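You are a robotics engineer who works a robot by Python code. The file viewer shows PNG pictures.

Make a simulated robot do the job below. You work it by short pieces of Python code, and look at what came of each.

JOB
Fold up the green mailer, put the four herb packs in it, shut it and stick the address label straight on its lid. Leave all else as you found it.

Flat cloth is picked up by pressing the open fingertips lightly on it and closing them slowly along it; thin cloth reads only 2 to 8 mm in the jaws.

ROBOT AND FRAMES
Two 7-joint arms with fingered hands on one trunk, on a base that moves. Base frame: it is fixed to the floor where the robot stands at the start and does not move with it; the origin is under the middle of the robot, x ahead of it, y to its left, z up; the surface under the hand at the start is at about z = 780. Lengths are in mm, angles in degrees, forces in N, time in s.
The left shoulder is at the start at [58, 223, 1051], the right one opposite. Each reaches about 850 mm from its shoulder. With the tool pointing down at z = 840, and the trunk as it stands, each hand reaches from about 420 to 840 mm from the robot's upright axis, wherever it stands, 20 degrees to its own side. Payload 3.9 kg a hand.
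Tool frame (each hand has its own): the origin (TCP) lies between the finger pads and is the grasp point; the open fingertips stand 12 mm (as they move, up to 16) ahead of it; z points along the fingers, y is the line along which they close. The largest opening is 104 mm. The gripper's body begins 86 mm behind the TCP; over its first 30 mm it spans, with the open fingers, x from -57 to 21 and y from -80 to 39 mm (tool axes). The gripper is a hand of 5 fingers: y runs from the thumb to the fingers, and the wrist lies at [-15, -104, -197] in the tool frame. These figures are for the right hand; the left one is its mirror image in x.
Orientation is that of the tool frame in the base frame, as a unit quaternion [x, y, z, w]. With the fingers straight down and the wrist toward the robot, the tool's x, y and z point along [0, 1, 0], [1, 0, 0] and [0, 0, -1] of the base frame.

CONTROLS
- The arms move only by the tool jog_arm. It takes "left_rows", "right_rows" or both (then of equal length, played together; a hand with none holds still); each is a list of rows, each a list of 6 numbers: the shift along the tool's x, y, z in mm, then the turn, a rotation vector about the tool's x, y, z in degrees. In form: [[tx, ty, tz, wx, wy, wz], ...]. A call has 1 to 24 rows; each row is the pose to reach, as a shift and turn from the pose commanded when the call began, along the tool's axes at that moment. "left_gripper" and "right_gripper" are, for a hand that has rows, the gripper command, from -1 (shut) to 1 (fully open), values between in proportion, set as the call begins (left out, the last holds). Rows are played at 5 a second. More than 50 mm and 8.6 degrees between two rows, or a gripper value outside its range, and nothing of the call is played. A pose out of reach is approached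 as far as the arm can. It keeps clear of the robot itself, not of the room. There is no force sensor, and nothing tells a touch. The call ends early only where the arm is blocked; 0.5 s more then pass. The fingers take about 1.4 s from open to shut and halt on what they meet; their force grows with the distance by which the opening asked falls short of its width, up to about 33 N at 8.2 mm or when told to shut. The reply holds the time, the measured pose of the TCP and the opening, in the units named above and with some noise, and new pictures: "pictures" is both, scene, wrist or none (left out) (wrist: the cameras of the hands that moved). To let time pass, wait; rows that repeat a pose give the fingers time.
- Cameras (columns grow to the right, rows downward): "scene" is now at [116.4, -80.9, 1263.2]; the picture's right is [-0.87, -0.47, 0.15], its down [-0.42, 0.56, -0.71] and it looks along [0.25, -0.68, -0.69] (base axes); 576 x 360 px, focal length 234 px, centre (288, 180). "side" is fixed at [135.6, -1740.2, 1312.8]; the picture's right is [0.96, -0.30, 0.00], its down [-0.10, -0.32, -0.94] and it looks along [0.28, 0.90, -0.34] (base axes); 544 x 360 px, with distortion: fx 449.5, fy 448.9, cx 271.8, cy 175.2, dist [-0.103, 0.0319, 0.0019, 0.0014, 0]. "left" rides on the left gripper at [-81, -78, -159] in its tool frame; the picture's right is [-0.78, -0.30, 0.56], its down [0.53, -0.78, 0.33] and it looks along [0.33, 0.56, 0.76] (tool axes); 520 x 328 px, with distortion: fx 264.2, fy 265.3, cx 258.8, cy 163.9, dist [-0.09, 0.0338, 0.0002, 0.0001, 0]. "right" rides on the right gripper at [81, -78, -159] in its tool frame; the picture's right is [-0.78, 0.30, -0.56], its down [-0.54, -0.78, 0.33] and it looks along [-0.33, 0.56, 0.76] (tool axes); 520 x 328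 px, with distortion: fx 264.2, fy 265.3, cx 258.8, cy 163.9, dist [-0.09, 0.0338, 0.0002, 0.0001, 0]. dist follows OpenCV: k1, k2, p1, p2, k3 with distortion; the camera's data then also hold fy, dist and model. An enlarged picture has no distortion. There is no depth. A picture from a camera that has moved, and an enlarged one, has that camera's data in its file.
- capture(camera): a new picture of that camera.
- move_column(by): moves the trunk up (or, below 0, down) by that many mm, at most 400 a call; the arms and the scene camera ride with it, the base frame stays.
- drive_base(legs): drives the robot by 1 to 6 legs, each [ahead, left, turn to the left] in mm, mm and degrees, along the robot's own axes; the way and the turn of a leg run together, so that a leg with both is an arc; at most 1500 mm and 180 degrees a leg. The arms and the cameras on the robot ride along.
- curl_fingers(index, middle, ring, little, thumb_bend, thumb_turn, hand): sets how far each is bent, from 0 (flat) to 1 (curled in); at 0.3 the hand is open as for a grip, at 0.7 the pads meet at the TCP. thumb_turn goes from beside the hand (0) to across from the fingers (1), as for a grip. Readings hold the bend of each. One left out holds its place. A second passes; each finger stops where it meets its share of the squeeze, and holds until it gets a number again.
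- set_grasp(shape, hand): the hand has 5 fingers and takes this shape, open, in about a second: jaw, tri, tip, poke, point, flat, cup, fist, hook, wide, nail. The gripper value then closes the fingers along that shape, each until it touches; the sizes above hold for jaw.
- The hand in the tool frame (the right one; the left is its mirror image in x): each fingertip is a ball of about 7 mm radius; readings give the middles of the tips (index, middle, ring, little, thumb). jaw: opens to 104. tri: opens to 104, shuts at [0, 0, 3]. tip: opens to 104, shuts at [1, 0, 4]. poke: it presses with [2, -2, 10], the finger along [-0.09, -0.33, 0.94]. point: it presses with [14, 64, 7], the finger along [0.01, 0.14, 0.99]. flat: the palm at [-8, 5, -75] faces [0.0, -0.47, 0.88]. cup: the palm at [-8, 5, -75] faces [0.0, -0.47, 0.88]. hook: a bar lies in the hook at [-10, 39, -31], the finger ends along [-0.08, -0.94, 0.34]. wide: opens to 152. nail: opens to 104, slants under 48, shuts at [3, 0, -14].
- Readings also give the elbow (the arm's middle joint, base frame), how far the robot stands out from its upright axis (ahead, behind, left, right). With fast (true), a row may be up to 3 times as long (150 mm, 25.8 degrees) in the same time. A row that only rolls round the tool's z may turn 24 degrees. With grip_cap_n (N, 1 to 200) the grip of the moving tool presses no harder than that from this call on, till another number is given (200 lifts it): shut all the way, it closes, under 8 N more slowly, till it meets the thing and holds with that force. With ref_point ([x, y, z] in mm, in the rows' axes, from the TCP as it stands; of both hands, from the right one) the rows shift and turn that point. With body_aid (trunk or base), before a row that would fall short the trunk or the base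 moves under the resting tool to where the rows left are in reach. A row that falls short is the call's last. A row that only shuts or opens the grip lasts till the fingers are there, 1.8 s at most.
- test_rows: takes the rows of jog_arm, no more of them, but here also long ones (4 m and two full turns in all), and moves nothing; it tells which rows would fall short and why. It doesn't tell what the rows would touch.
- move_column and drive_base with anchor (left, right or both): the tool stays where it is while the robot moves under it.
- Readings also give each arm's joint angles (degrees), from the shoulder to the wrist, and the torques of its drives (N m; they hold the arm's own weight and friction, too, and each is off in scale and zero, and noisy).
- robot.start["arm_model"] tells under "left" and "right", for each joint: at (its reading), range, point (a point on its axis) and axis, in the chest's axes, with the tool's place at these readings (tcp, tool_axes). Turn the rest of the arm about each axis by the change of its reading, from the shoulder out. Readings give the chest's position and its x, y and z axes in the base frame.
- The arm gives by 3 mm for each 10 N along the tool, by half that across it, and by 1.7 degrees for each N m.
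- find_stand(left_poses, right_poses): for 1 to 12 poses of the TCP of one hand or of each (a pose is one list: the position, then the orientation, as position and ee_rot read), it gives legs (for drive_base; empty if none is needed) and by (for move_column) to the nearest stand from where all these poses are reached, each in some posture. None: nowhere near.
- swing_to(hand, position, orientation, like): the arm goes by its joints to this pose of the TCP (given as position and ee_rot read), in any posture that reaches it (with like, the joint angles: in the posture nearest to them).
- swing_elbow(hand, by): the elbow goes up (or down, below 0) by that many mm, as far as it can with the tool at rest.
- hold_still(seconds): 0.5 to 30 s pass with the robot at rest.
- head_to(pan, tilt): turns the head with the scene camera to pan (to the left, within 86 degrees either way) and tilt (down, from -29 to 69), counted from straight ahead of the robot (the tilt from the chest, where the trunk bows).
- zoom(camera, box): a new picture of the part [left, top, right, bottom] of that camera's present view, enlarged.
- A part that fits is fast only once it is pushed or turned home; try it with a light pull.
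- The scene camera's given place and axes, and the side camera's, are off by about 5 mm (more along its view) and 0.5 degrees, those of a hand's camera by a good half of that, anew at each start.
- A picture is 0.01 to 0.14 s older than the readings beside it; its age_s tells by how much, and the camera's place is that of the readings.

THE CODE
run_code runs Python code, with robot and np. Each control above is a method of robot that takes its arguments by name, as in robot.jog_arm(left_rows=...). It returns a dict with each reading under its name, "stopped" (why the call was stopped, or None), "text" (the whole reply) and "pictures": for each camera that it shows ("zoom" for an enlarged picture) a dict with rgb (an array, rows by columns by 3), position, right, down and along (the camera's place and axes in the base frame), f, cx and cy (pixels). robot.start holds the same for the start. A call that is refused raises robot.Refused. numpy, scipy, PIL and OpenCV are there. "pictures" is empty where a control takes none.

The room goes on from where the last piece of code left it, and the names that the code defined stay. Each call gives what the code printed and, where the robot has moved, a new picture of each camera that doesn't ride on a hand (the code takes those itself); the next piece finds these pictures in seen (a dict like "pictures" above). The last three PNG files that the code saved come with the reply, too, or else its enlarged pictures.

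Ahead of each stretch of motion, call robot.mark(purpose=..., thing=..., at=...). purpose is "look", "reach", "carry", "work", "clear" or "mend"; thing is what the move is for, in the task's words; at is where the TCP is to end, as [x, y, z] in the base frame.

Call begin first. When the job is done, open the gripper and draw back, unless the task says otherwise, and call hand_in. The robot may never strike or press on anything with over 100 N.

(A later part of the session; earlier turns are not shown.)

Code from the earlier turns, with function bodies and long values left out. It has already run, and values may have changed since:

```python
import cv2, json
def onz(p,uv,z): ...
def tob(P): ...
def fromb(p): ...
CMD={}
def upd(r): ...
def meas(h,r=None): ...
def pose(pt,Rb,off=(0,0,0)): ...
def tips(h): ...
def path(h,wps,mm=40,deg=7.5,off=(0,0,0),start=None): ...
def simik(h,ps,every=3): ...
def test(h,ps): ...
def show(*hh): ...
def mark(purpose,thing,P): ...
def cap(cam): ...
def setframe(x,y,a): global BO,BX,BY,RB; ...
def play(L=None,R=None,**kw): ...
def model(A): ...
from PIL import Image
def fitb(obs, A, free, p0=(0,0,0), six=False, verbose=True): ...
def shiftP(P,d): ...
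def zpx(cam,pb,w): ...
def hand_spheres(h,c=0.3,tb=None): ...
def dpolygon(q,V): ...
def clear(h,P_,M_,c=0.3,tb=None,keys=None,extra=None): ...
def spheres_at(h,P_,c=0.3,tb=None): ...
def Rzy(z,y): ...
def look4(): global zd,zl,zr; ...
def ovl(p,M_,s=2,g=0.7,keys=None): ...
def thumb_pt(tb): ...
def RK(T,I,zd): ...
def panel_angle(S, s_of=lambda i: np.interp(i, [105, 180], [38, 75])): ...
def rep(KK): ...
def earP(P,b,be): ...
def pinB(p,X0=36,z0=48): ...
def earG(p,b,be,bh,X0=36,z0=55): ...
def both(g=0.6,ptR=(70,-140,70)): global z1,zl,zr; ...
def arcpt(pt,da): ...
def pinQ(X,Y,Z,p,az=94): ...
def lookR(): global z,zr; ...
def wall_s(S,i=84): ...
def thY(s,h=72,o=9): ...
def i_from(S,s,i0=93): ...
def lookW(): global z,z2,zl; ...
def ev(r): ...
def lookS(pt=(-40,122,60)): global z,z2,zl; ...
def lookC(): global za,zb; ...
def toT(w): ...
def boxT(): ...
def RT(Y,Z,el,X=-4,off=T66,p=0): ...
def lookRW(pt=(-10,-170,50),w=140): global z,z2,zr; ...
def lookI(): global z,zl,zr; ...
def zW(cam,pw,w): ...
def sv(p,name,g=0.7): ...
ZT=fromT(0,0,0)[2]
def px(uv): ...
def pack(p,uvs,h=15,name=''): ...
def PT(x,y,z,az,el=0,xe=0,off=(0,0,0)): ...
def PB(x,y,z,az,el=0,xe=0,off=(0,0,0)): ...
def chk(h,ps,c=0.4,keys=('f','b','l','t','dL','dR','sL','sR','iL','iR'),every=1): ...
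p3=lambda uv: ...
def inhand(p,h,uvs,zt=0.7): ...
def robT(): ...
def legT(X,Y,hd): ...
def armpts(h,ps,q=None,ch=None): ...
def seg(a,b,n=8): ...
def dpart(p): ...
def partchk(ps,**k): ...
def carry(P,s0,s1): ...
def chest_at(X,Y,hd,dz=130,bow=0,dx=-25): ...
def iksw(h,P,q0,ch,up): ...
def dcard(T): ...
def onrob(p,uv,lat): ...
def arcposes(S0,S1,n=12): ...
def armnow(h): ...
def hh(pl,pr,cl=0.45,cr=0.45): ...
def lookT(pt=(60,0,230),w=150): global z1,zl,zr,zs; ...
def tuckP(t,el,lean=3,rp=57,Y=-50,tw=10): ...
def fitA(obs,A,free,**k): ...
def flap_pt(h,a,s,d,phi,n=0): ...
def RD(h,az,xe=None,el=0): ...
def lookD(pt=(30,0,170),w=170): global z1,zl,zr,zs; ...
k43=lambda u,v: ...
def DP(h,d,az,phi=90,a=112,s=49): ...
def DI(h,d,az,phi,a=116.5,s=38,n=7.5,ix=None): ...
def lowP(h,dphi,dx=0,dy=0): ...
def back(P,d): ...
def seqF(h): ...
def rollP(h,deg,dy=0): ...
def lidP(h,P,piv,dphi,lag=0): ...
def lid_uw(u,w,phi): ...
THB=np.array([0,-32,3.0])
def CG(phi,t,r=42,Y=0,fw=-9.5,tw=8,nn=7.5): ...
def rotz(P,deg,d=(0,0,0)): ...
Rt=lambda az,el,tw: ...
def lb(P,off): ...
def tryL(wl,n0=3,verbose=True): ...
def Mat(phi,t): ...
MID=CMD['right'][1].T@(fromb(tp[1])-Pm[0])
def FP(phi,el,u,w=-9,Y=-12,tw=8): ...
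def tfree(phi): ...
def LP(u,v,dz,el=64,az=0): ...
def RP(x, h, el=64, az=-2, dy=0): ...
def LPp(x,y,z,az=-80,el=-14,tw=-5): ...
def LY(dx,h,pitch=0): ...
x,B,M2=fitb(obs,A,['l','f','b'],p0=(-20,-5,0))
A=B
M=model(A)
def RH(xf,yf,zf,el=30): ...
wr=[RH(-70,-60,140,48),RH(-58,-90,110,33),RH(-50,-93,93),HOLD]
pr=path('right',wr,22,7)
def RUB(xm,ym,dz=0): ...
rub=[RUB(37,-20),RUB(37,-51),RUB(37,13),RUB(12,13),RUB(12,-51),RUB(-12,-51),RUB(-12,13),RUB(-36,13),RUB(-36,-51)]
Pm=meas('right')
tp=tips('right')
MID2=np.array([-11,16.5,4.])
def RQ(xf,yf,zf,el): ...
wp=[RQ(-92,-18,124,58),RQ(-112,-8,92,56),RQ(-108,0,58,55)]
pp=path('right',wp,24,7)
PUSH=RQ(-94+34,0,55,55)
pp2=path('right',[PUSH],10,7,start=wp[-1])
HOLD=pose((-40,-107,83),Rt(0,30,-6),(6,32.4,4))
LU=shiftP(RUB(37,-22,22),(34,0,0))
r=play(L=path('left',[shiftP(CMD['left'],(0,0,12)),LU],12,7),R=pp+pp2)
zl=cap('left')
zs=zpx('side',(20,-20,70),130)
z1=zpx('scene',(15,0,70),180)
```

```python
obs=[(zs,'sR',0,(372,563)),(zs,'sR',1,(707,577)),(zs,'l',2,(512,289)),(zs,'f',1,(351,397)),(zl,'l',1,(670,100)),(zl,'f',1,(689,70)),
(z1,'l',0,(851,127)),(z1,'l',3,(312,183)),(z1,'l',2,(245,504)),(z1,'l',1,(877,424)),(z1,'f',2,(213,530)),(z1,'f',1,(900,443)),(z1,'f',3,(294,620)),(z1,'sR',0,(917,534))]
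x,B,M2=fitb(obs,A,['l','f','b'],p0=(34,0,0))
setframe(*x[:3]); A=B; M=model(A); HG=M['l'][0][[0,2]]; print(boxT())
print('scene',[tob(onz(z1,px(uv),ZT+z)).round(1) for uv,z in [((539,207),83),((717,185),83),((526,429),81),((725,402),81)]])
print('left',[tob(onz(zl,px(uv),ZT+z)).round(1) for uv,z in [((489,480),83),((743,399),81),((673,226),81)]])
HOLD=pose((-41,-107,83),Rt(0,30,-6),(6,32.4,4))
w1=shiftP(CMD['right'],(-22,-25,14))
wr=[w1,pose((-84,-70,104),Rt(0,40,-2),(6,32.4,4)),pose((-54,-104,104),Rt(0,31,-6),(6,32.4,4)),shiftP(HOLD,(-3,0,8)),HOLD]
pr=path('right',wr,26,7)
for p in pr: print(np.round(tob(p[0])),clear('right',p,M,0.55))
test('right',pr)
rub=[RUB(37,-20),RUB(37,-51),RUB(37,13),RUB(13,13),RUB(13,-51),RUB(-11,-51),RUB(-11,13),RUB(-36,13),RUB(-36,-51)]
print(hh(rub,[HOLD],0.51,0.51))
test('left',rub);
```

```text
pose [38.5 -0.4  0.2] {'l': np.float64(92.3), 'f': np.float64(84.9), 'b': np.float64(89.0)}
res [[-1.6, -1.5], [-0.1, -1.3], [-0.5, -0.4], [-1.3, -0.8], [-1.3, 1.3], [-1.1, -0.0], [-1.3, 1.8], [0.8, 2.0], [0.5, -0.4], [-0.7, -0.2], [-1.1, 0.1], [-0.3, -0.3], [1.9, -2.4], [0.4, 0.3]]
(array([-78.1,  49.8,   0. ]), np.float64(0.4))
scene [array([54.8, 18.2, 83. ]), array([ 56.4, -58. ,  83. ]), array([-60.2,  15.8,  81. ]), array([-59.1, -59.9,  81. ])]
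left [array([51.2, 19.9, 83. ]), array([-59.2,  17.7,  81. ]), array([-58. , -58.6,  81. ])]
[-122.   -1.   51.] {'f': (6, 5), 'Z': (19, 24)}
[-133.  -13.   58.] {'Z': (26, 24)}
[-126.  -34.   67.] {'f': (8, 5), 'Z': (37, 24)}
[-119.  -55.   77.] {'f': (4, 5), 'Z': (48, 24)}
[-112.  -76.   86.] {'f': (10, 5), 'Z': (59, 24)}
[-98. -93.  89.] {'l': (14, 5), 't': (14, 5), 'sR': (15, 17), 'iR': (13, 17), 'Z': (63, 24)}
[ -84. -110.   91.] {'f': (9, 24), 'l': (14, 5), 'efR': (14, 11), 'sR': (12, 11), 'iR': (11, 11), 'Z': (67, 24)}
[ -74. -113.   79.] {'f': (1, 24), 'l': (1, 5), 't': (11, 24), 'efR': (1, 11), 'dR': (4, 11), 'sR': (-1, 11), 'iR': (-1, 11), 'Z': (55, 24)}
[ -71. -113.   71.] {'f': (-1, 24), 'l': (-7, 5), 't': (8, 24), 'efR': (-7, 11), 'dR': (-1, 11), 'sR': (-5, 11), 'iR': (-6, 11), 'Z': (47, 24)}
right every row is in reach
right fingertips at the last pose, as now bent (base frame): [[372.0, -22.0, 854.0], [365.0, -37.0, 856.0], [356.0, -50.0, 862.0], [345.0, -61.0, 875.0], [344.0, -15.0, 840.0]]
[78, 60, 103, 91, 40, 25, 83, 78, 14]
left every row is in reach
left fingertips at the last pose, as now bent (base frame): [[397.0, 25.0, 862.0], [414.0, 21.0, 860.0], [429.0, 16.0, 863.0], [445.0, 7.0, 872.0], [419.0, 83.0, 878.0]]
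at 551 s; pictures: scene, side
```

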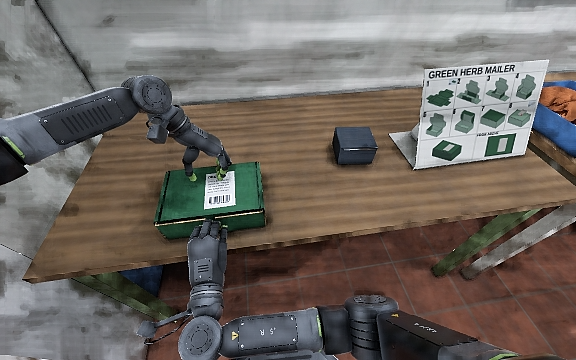

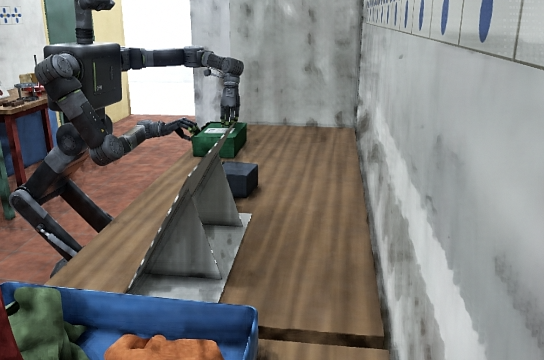

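```python
HOLD=pose((-43,-107,83),Rt(0,30,-6),(6,32.4,4))
w1=shiftP(CMD['right'],(-26,-22,14))
wr=[pose((-96,-66,102),Rt(0,41,-2),(6,32.4,4)),pose((-60,-104,106),Rt(0,32,-6),(6,32.4,4)),shiftP(HOLD,(-4,0,8)),HOLD]
pr0=path('right',[w1],26,7); pr=path('right',wr,26,7,start=w1)
mark('reach','mailer (steady it)',HOLD)
r=play(R=pr0); r=play(R=pr,rg=-0.06); show('right')
rub=[RUB(35,-22,8),RUB(35,-22),RUB(35,-52),RUB(35,12),RUB(10.5,12),RUB(10.5,-52)]
mark('work','address label (rub down)',RUB(-38,-52))
r=play(L=path('left',rub,13,7)); print(r['stopped']); show('left','right')
zl=cap('left'); zs=zpx('side',(0,-20,70),130); z1=zpx('scene',(0,0,70),180); sv(zl,'a.png',0.7); sv(zs,'b.png',0.7); sv(z1,'c.png',0.7)
```

```text
right tcp [ -76.1 -111.9   75.8] meas-cmd [-2.7  0.7  5. ] rot [ 0.  -0.5 -0.2] gap 48.3 q [ 34.   7. -69. 115. -34. -94.  58.] elbow [-337. -375.   78.]
   tips [[-46.4, -106.3, 87.8], [-49.2, -124.0, 90.9], [-50.5, -138.8, 94.1], [-55.2, -153.7, 107.2], [-102.2, -112.4, 57.7]] bend [0.52, 0.52, 0.51, 0.51, 0.52, 1.0]
None
left tcp [ -4.6 -22.9  98.9] meas-cmd [0.6 1.1 6.1] rot [-0.5 -0.8  0.2] gap 49.2 q [ 92.  36. -95.  84. 106. -65. -30.] elbow [-187.  259.  349.]
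   tips [[-5.2, -55.3, 88.2], [11.2, -48.5, 87.8], [27.8, -47.0, 87.7], [45.6, -49.4, 99.0], [-10.7, 8.6, 103.3]] bend [0.5, 0.52, 0.52, 0.51, 0.5, 1.0]
right tcp [ -75.4 -112.1   76.3] meas-cmd [-2.1  0.4  5.5] rot [-0.3 -0.8 -0.2] gap 49.2 q [ 34.   7. -69. 114. -34. -93.  58.] elbow [-335. -377.   77.]
   tips [[-45.8, -106.5, 88.4], [-46.6, -123.2, 90.4], [-49.9, -138.9, 94.8], [-54.7, -153.8, 108.0], [-101.5, -112.8, 58.1]] bend [0.52, 0.51, 0.51, 0.51, 0.51, 1.0]
at 558 s; pictures: scene, side, a.png, b.png, c.png
```

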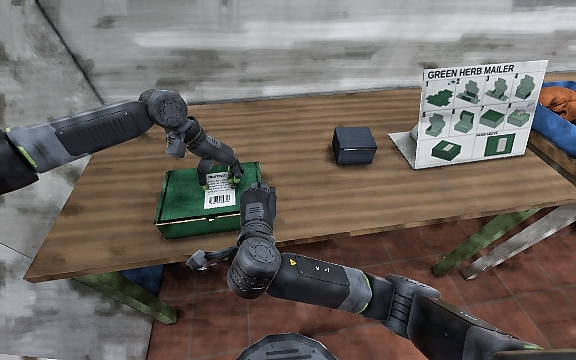

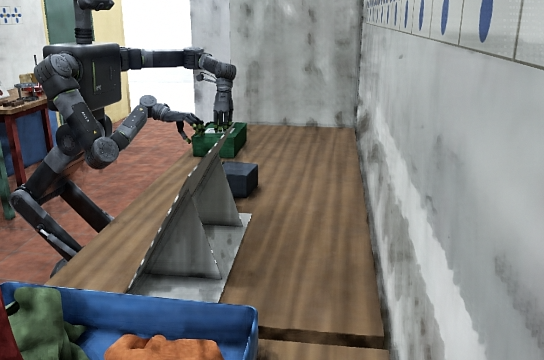

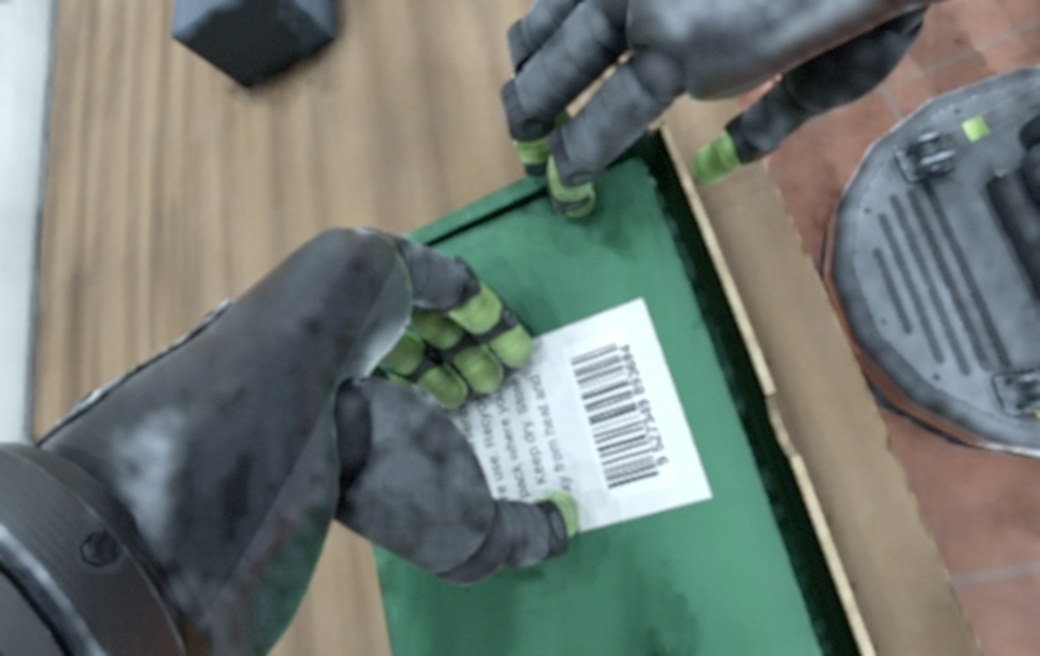

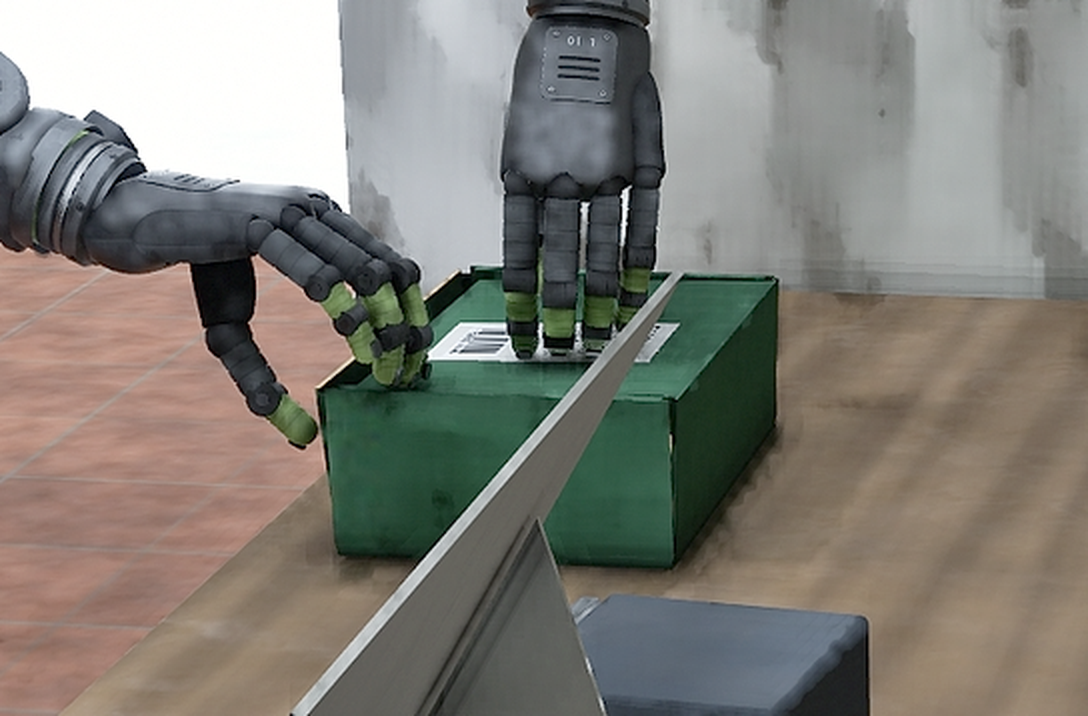

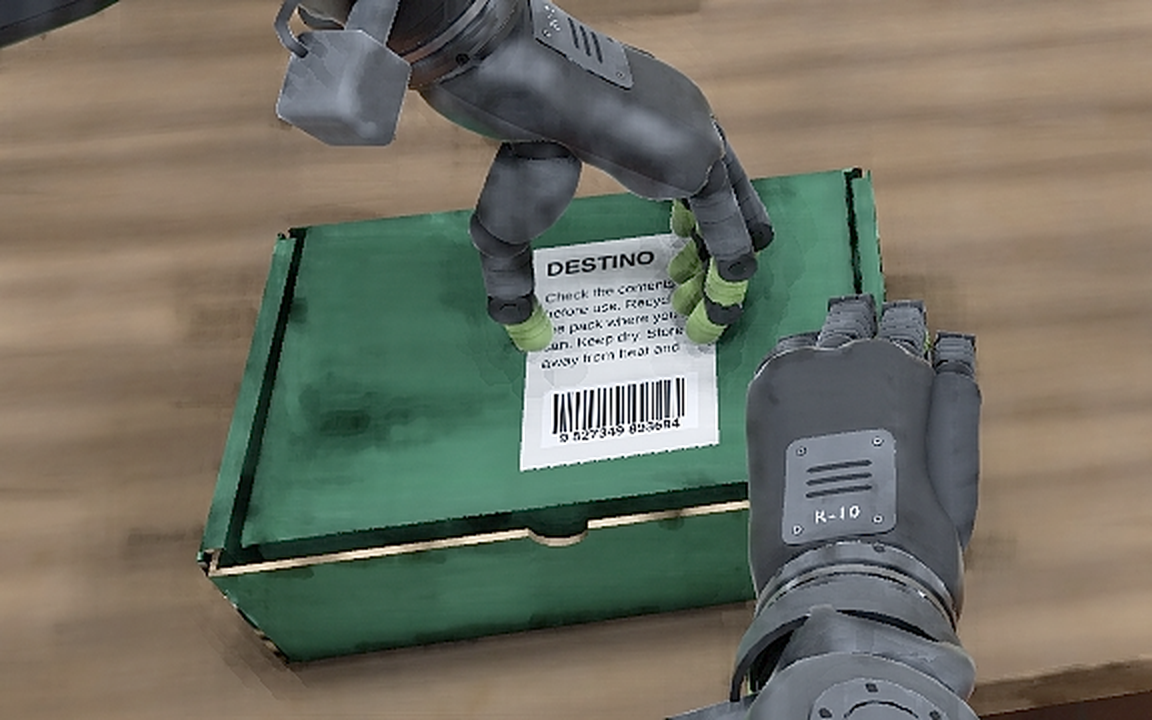

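```python
rub=[RUB(-14,-52),RUB(-14,12),RUB(-38,12),RUB(-38,-51)]
mark('work','address label (rub down)',rub[-1])
r=play(L=path('left',rub,13,7)); print(r['stopped']); show('left')
UP=LPp(-30,70,175,az=-65,el=-5,tw=-5)
mark('clear','address label',UP)
pl=path('left',[RUB(-38,-47,22),UP],30,7); print(hh(pl,[CMD['right']],0.51,0.51))
r=play(L=pl); show('left','right')
zl=cap('left'); zs=zpx('side',(0,-20,82),75); z1=zpx('scene',(0,-10,80),140); zr=cap('right'); sv(zr,'a.png',0.7); sv(zs,'b.png',0.8); sv(z1,'c.png',0.8)
```

```text
None
left tcp [-53.6 -21.9  98.5] meas-cmd [0.1 1.1 6.6] rot [-0.5 -0.6  0.2] gap 49.2 q [ 92.  42. -96.  97. 102. -63. -22.] elbow [-203.  287.  351.]
   tips [[-54.4, -54.2, 87.7], [-37.9, -48.8, 88.1], [-21.7, -47.0, 88.4], [-3.4, -48.3, 98.6], [-59.7, 9.6, 102.9]] bend [0.51, 0.52, 0.51, 0.51, 0.5, 1.0]
[21, 47, 73, 98, 121, 145]
left tcp [-56.2  97.2 183.3] meas-cmd [-3.   2.8  1. ] rot [ 0.1 -0.  -0.1] gap 49.7 q [ 98.  65. -90. 104. 109. -66. -23.] elbow [-297.  379.  371.]
   tips [[-48.3, 64.5, 177.1], [-33.0, 73.6, 176.0], [-18.3, 79.2, 177.7], [-1.1, 84.4, 188.7], [-70.0, 126.5, 182.7]] bend [0.51, 0.51, 0.51, 0.51, 0.5, 1.0]
right tcp [ -75.3 -110.4   76.8] meas-cmd [-1.9  2.2  6. ] rot [-0.2 -0.8 -0.2] gap 48.7 q [ 34.   7. -69. 115. -34. -93.  58.] elbow [-335. -382.   81.]
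   tips [[-45.7, -104.7, 88.9], [-46.4, -121.5, 90.9], [-49.8, -137.2, 95.3], [-54.5, -152.1, 108.4], [-101.3, -111.0, 58.5]] bend [0.52, 0.51, 0.51, 0.51, 0.51, 1.0]
at 563 s; pictures: scene, side, a.png, b.png, c.png
```

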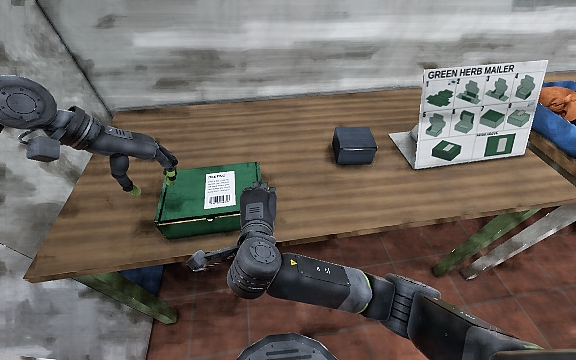

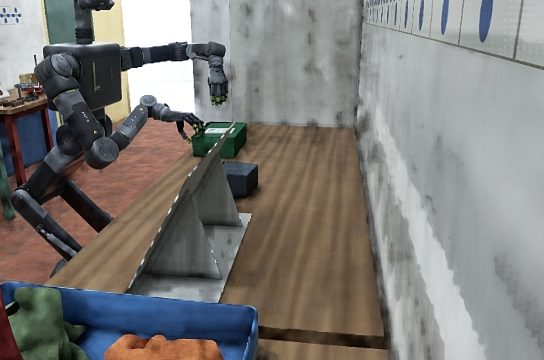

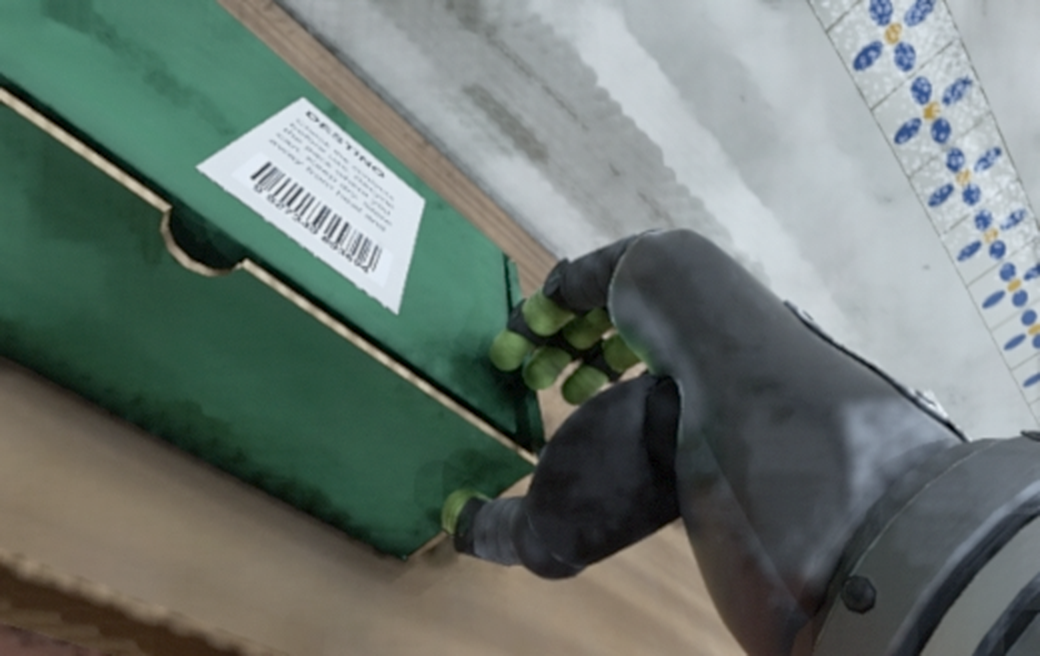

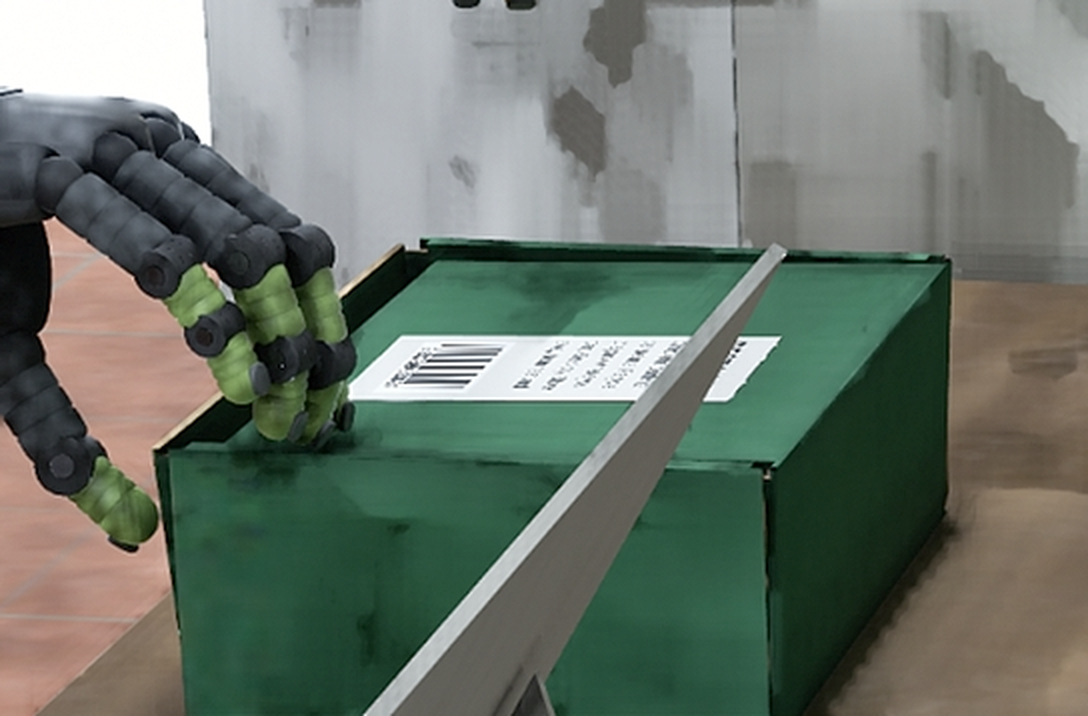

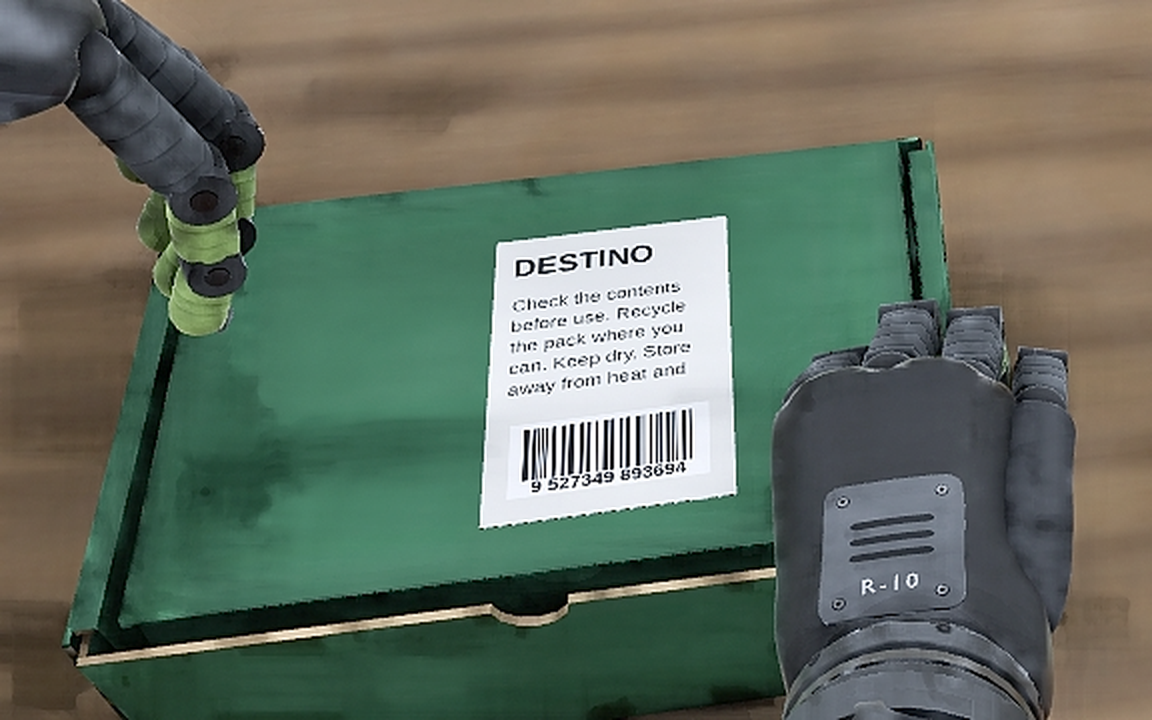

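```python
Pr=CMD['right']
RF=pose((-165,-215,205),Rt(0,22,0))
pr0=path('right',[shiftP(Pr,(-8,-2,26))],14,7); pr=path('right',[RF],38,7,start=pr0[-1])
LF=pose((-115,130,235),Rt(-42,4,-5)); pl=path('left',[LF],26,7)
for p in pr0+pr: print(np.round(tob(p[0])),clear('right',p,M,0.3))
o=partchk(pl); print([q.round() for q,e,T in o][-1]); simik('right',pr0+pr,2)
test('left',pl); test('right',pr0+pr); print(hh(pl,pr,0.3,0.3))
```

```text
[ -77. -114.   84.] {'Z': (45, 24)}
[ -81. -115.   97.] {'Z': (58, 24)}
[ -98. -135.  118.] {'Z': (81, 24)}
[-115. -155.  140.] {'Z': (104, 24)}
[-132. -175.  162.] {'Z': (127, 24)}
[-148. -195.  183.] {'Z': (150, 24)}
[-165. -215.  205.] {'Z': (173, 24)}
[(89, 0), (98, 0), (108, 0), (121, 0)]
[103.  85. -86. 125. 101. -59.   4.]
0 [ 34.   8. -68. 117. -32. -94.  57.] 0.0 elbow [-336. -376.   80.] wrist [-267. -108.  203.]
2 [  34.    9.  -65.  126.  -28. -101.   52.] 0.0 elbow [-333. -386.   83.] wrist [-284. -133.  243.]
4 [  35.   12.  -58.  139.  -20. -110.   46.] 0.0 elbow [-329. -401.   88.] wrist [-310. -181.  296.]
5 [  34.    9.  -51.  144.  -18. -115.   38.] 5.7 elbow [-333. -386.   83.] wrist [-319. -201.  323.]
6 [  26.   -9.  -37.  144.  -29. -115.   12.] 29.1 elbow [-366. -284.   66.] wrist [-310. -208.  354.]
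left every row is in reach
left fingertips at the last pose, as now bent (base frame): [[426.0, 186.0, 1015.0], [442.0, 192.0, 1013.0], [457.0, 198.0, 1016.0], [473.0, 204.0, 1026.0], [406.0, 248.0, 1010.0]]
right right hand would fall short: row 6, 7 (row 6: joint 4, 6 at its end (1 is at the shoulder); short by 6.0 mm and 0.0 degrees; the last pose is in reach with the trunk moved by 100.0 mm; with body_aid the robot looks for a place from which the rows are in reach)
right fingertips at the last pose, as now bent (base frame): [[257.0, -80.0, 993.0], [251.0, -96.0, 994.0], [243.0, -110.0, 997.0], [233.0, -123.0, 1009.0], [202.0, -60.0, 970.0]]
[162, 193, 204, 219, 235]
at 563 s; pictures: scene, side
```

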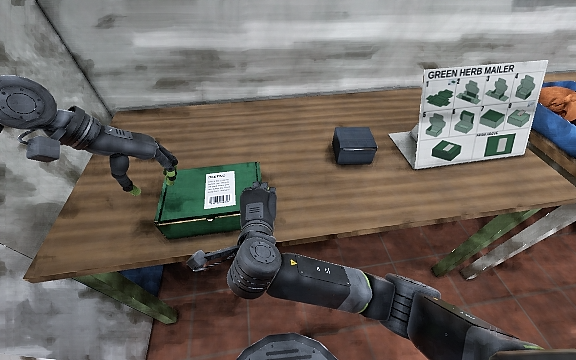

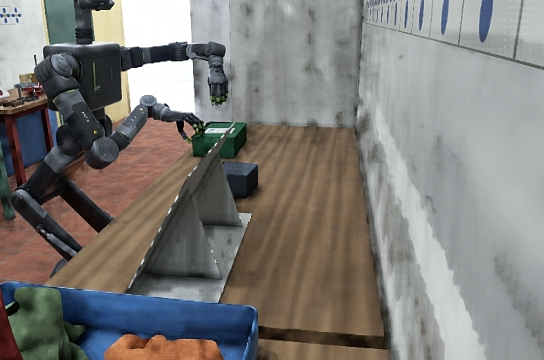

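```python
RF=pose((-105,-235,205),Rt(0,38,0))
pr=path('right',[RF],38,7,start=pr0[-1])
t1=test('right',pr0+pr)
if 'every row is in reach' in t1['text']:
    mark('clear','mailer',RF)
    r=play(R=pr0); r=play(L=pl,R=pr,lg=1,rg=1); print(r['stopped']); show('left','right')
    zs=zpx('side',(0,0,60),130); z1=zpx('scene',(0,0,60),175); sv(zs,'b.png',0.7); sv(z1,'c.png',0.7)
```

```text
right right hand would fall short: row 7 (row 7: joint 4 at its end (1 is at the shoulder); short by 15.0 mm and 1.0 degrees; the last pose is in reach with the trunk moved by 50.0 mm; with body_aid the robot looks for a place from which the rows are in reach)
right fingertips at the last pose, as now bent (base frame): [[300.0, -122.0, 1001.0], [293.0, -138.0, 1002.0], [284.0, -152.0, 1005.0], [272.0, -164.0, 1016.0], [252.0, -107.0, 963.0]]
at 563 s; pictures: scene, side
```

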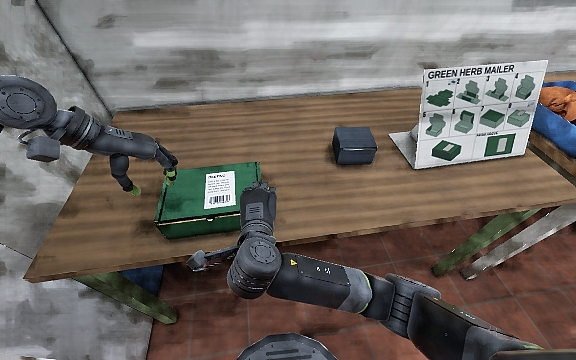

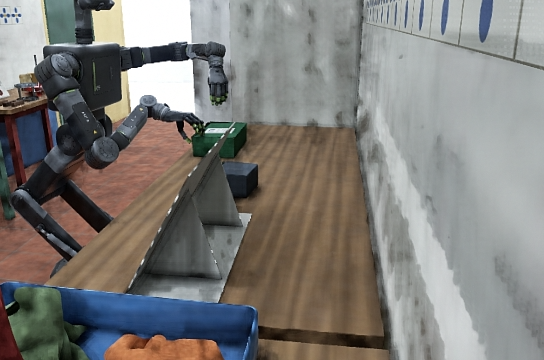

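```python
ok=False
for c in [(-85,-195,225,28),(-65,-205,225,28),(-50,-200,230,28)]:
    RF=pose(c[:3],Rt(0,c[3],0)); pr=path('right',[RF],38,7,start=pr0[-1])
    t1=test('right',pr0+pr)
    if 'every row is in reach' in t1['text']: ok=True; break
if ok:
    print(c,[clear('right',p,M,0.3) for p in pr[:2]],hh(pl,pr,0.3,0.3))
    mark('clear','mailer',RF)
    r=play(R=pr0); r=play(L=pl,R=pr,lg=1,rg=1); print(r['stopped']); show('left','right')
    zs=zpx('side',(0,0,60),130); z1=zpx('scene',(0,0,60),175); sv(zs,'b.png',0.7); sv(z1,'c.png',0.7)
```

```text
right every row is in reach
right fingertips at the last pose, as now bent (base frame): [[337.0, -96.0, 1016.0], [331.0, -112.0, 1017.0], [322.0, -125.0, 1020.0], [312.0, -138.0, 1032.0], [284.0, -77.0, 987.0]]
(-85, -195, 225, 28) [{'Z': (90, 24)}, {'Z': (123, 24)}] [160, 179, 189, 206]
None
left tcp [-118.3  130.9  234.2] meas-cmd [-3.3  0.9 -0.8] rot [-0.1  0.1 -0.4] gap 98.1 q [102.  87. -85. 126. 102. -59.   2.] elbow [-408.  418.  368.]
   tips [[-78.8, 87.3, 236.2], [-67.7, 98.7, 234.0], [-56.3, 111.8, 235.0], [-47.0, 126.3, 253.1], [-161.9, 171.0, 229.3]] bend [0.3, 0.3, 0.3, 0.3, 0.34, 0.97]
right tcp [ -85.7 -193.9  225.5] meas-cmd [-0.7  1.1  0.5] rot [-0.4 -0.  -0.1] gap 96.7 q [  43.   10.  -46.  137.  -10. -110.   40.] elbow [-290. -397.  115.]
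   tips [[-34.1, -186.4, 249.5], [-32.7, -204.5, 249.9], [-33.5, -221.6, 253.6], [-44.6, -236.8, 268.6], [-137.5, -192.2, 197.3]] bend [0.31, 0.3, 0.3, 0.3, 0.35, 0.97]
at 567 s; pictures: scene, side, b.png, c.png
```

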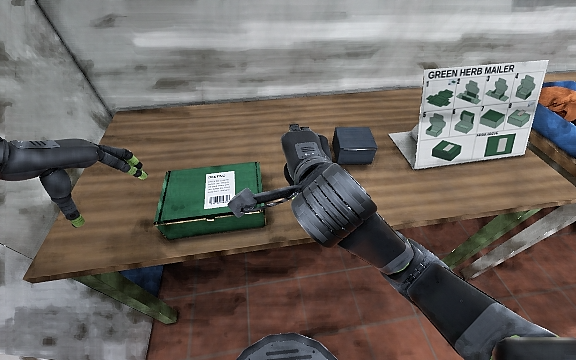

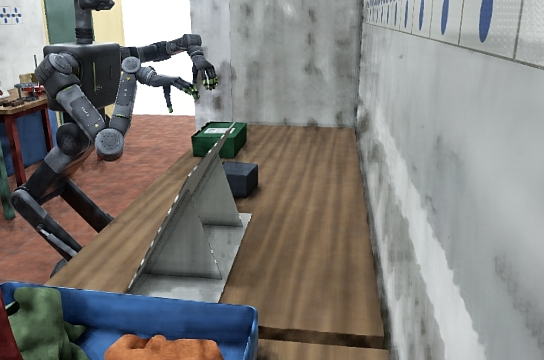

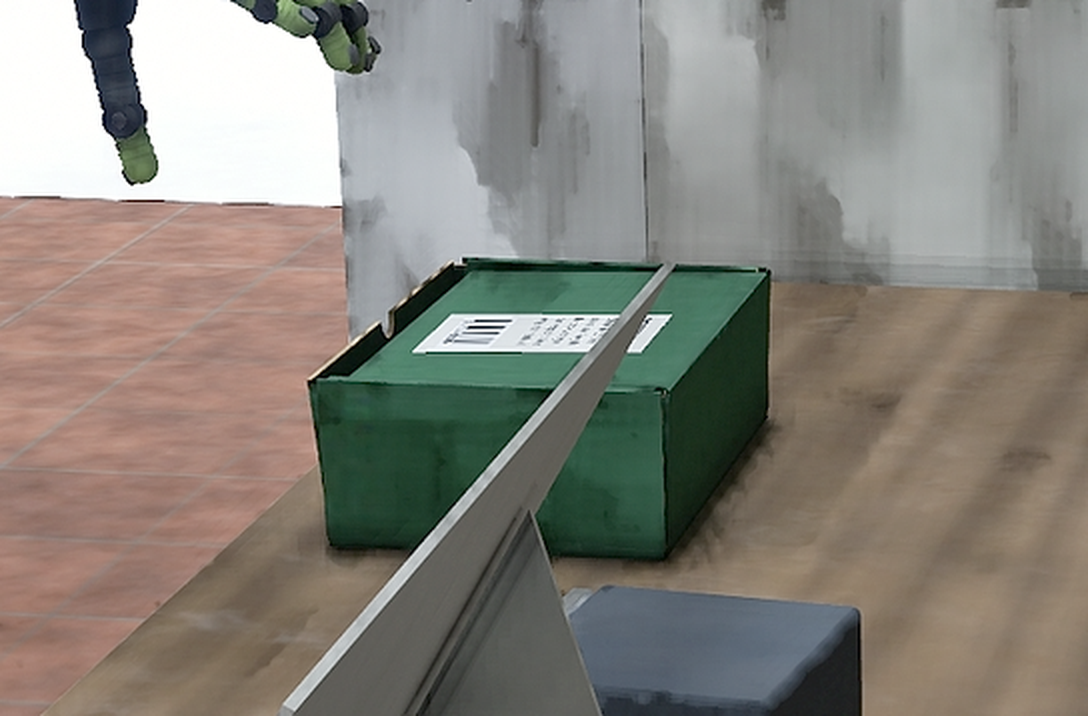

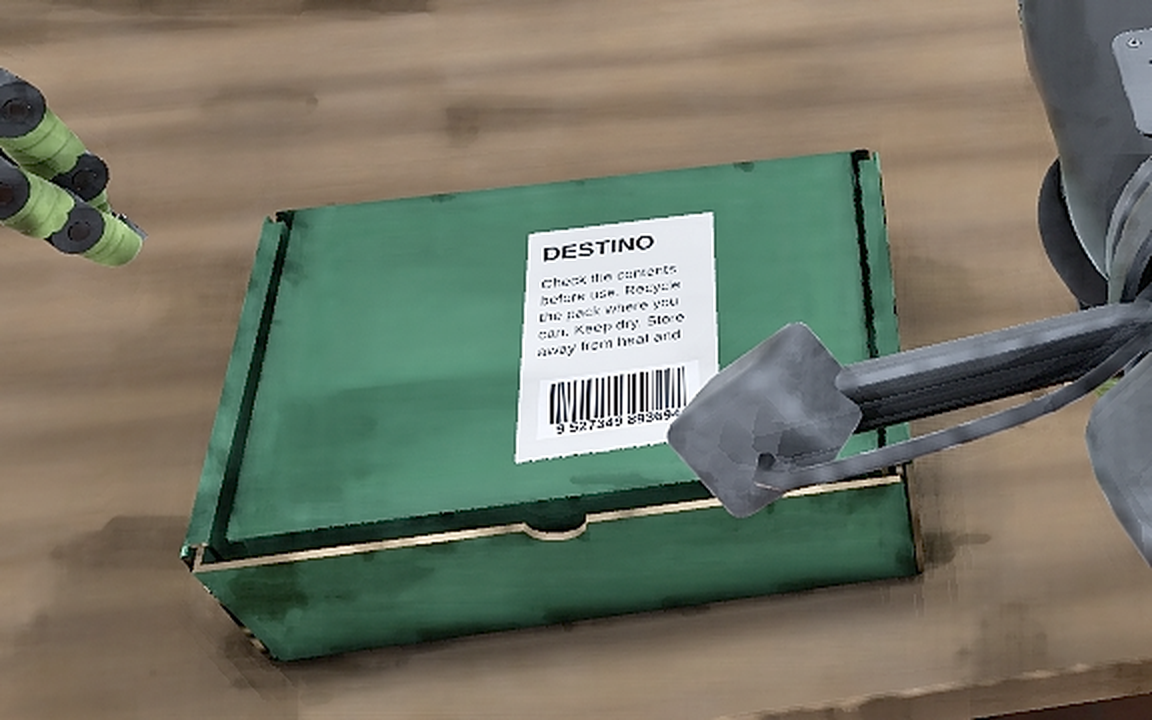

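```python
r=robot.hold_still(seconds=4)
try: upd(r)
except Exception as e: print(e)
zs2=zpx('side',(0,0,60),130); sv(zs2,'b.png',0.7)
L=[tob(onz(z1,px(uv),ZT+z)) for uv,z in [((529,235),82.7),((713,212),82.7),((515,463),80.9)]]
K=[tob(onz(z1,px(uv),ZT+z)) for uv,z in [((293,211),83),((849,152),83),((225,542),80.5)]]
az=lambda d:np.degrees(np.arctan2(d[1],d[0]))
print(np.round(L,1),np.round(K,1))
print('far edge vs hinge',az(L[0]-L[1])-az(K[0]-K[1]),' side edge vs lid side',az(L[0]-L[2])-az(K[0]-K[2]))
s0=robot.start['pictures']['side']['rgb']; s1=cap('side')['rgb']
Image.fromarray(np.vstack([cv2.resize(s0,None,fx=1.6,fy=1.6),cv2.resize(s1,None,fx=1.6,fy=1.6)])).save('a.png')
```

```text
[[ 55.   18.2  82.7]
 [ 56.8 -58.2  82.7]
 [-59.9  16.1  80.9]] [[  83.7  118.    83. ]
 [  84.2 -117.9   83. ]
 [ -78.5  116.3   80.5]]
far edge vs hinge 1.25674867211319  side edge vs lid side 0.454019332632262
at 574 s; pictures: scene, side, b.png, a.png
```

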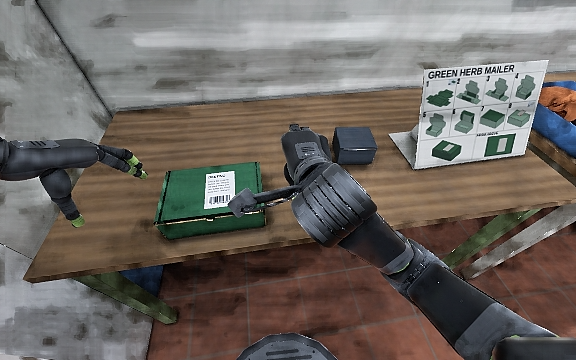

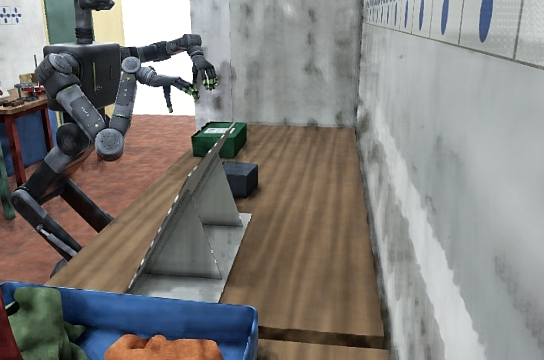

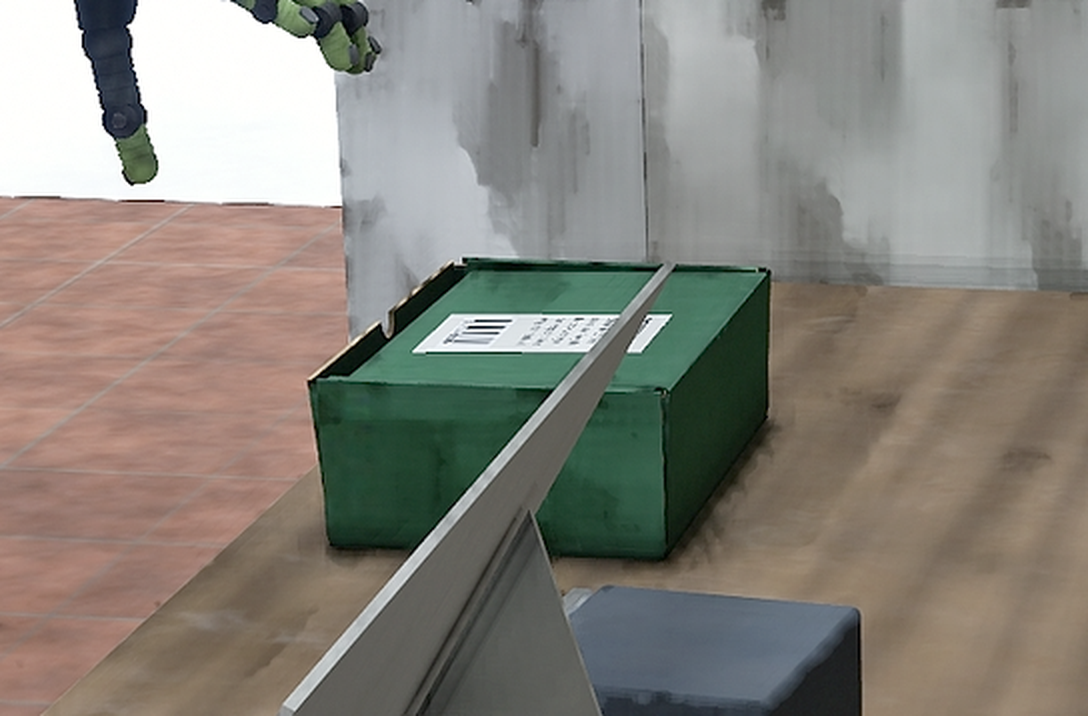

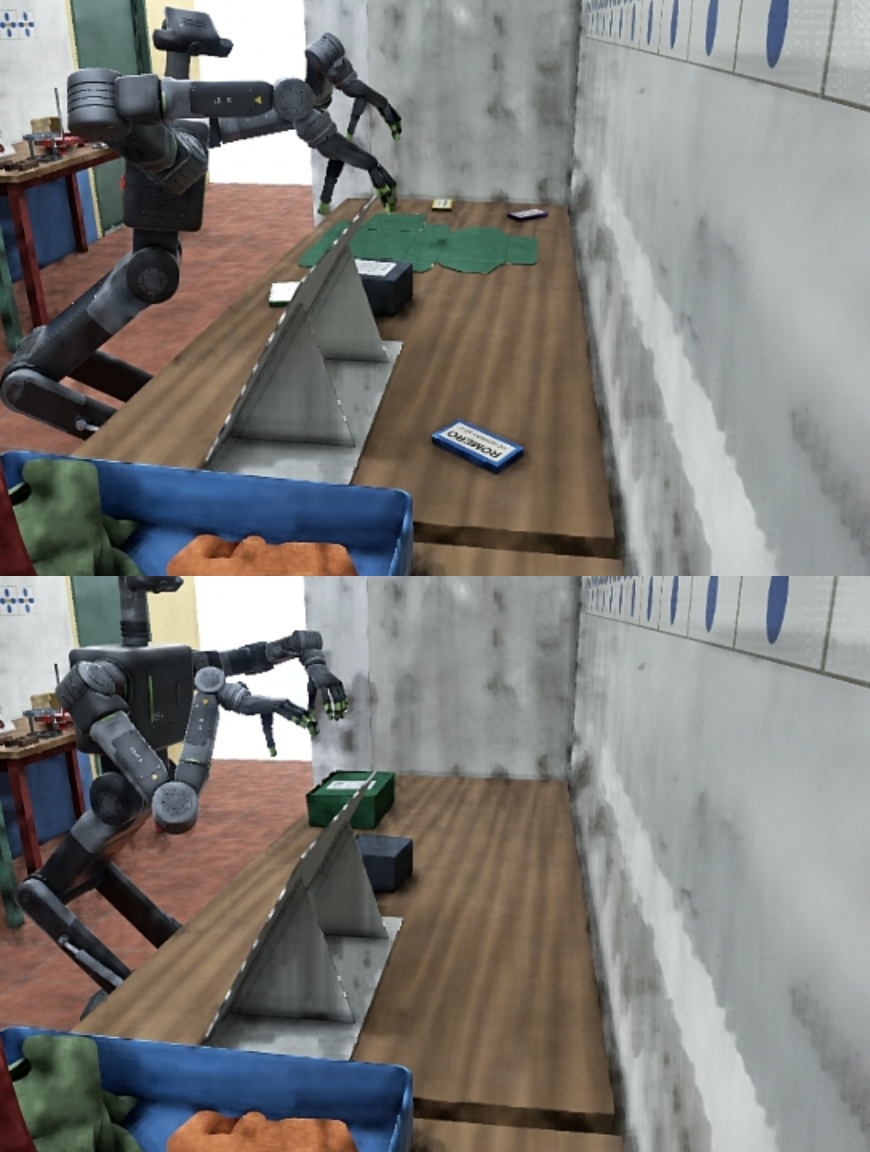

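Request:
hand_in()

```text
Handed in.
```

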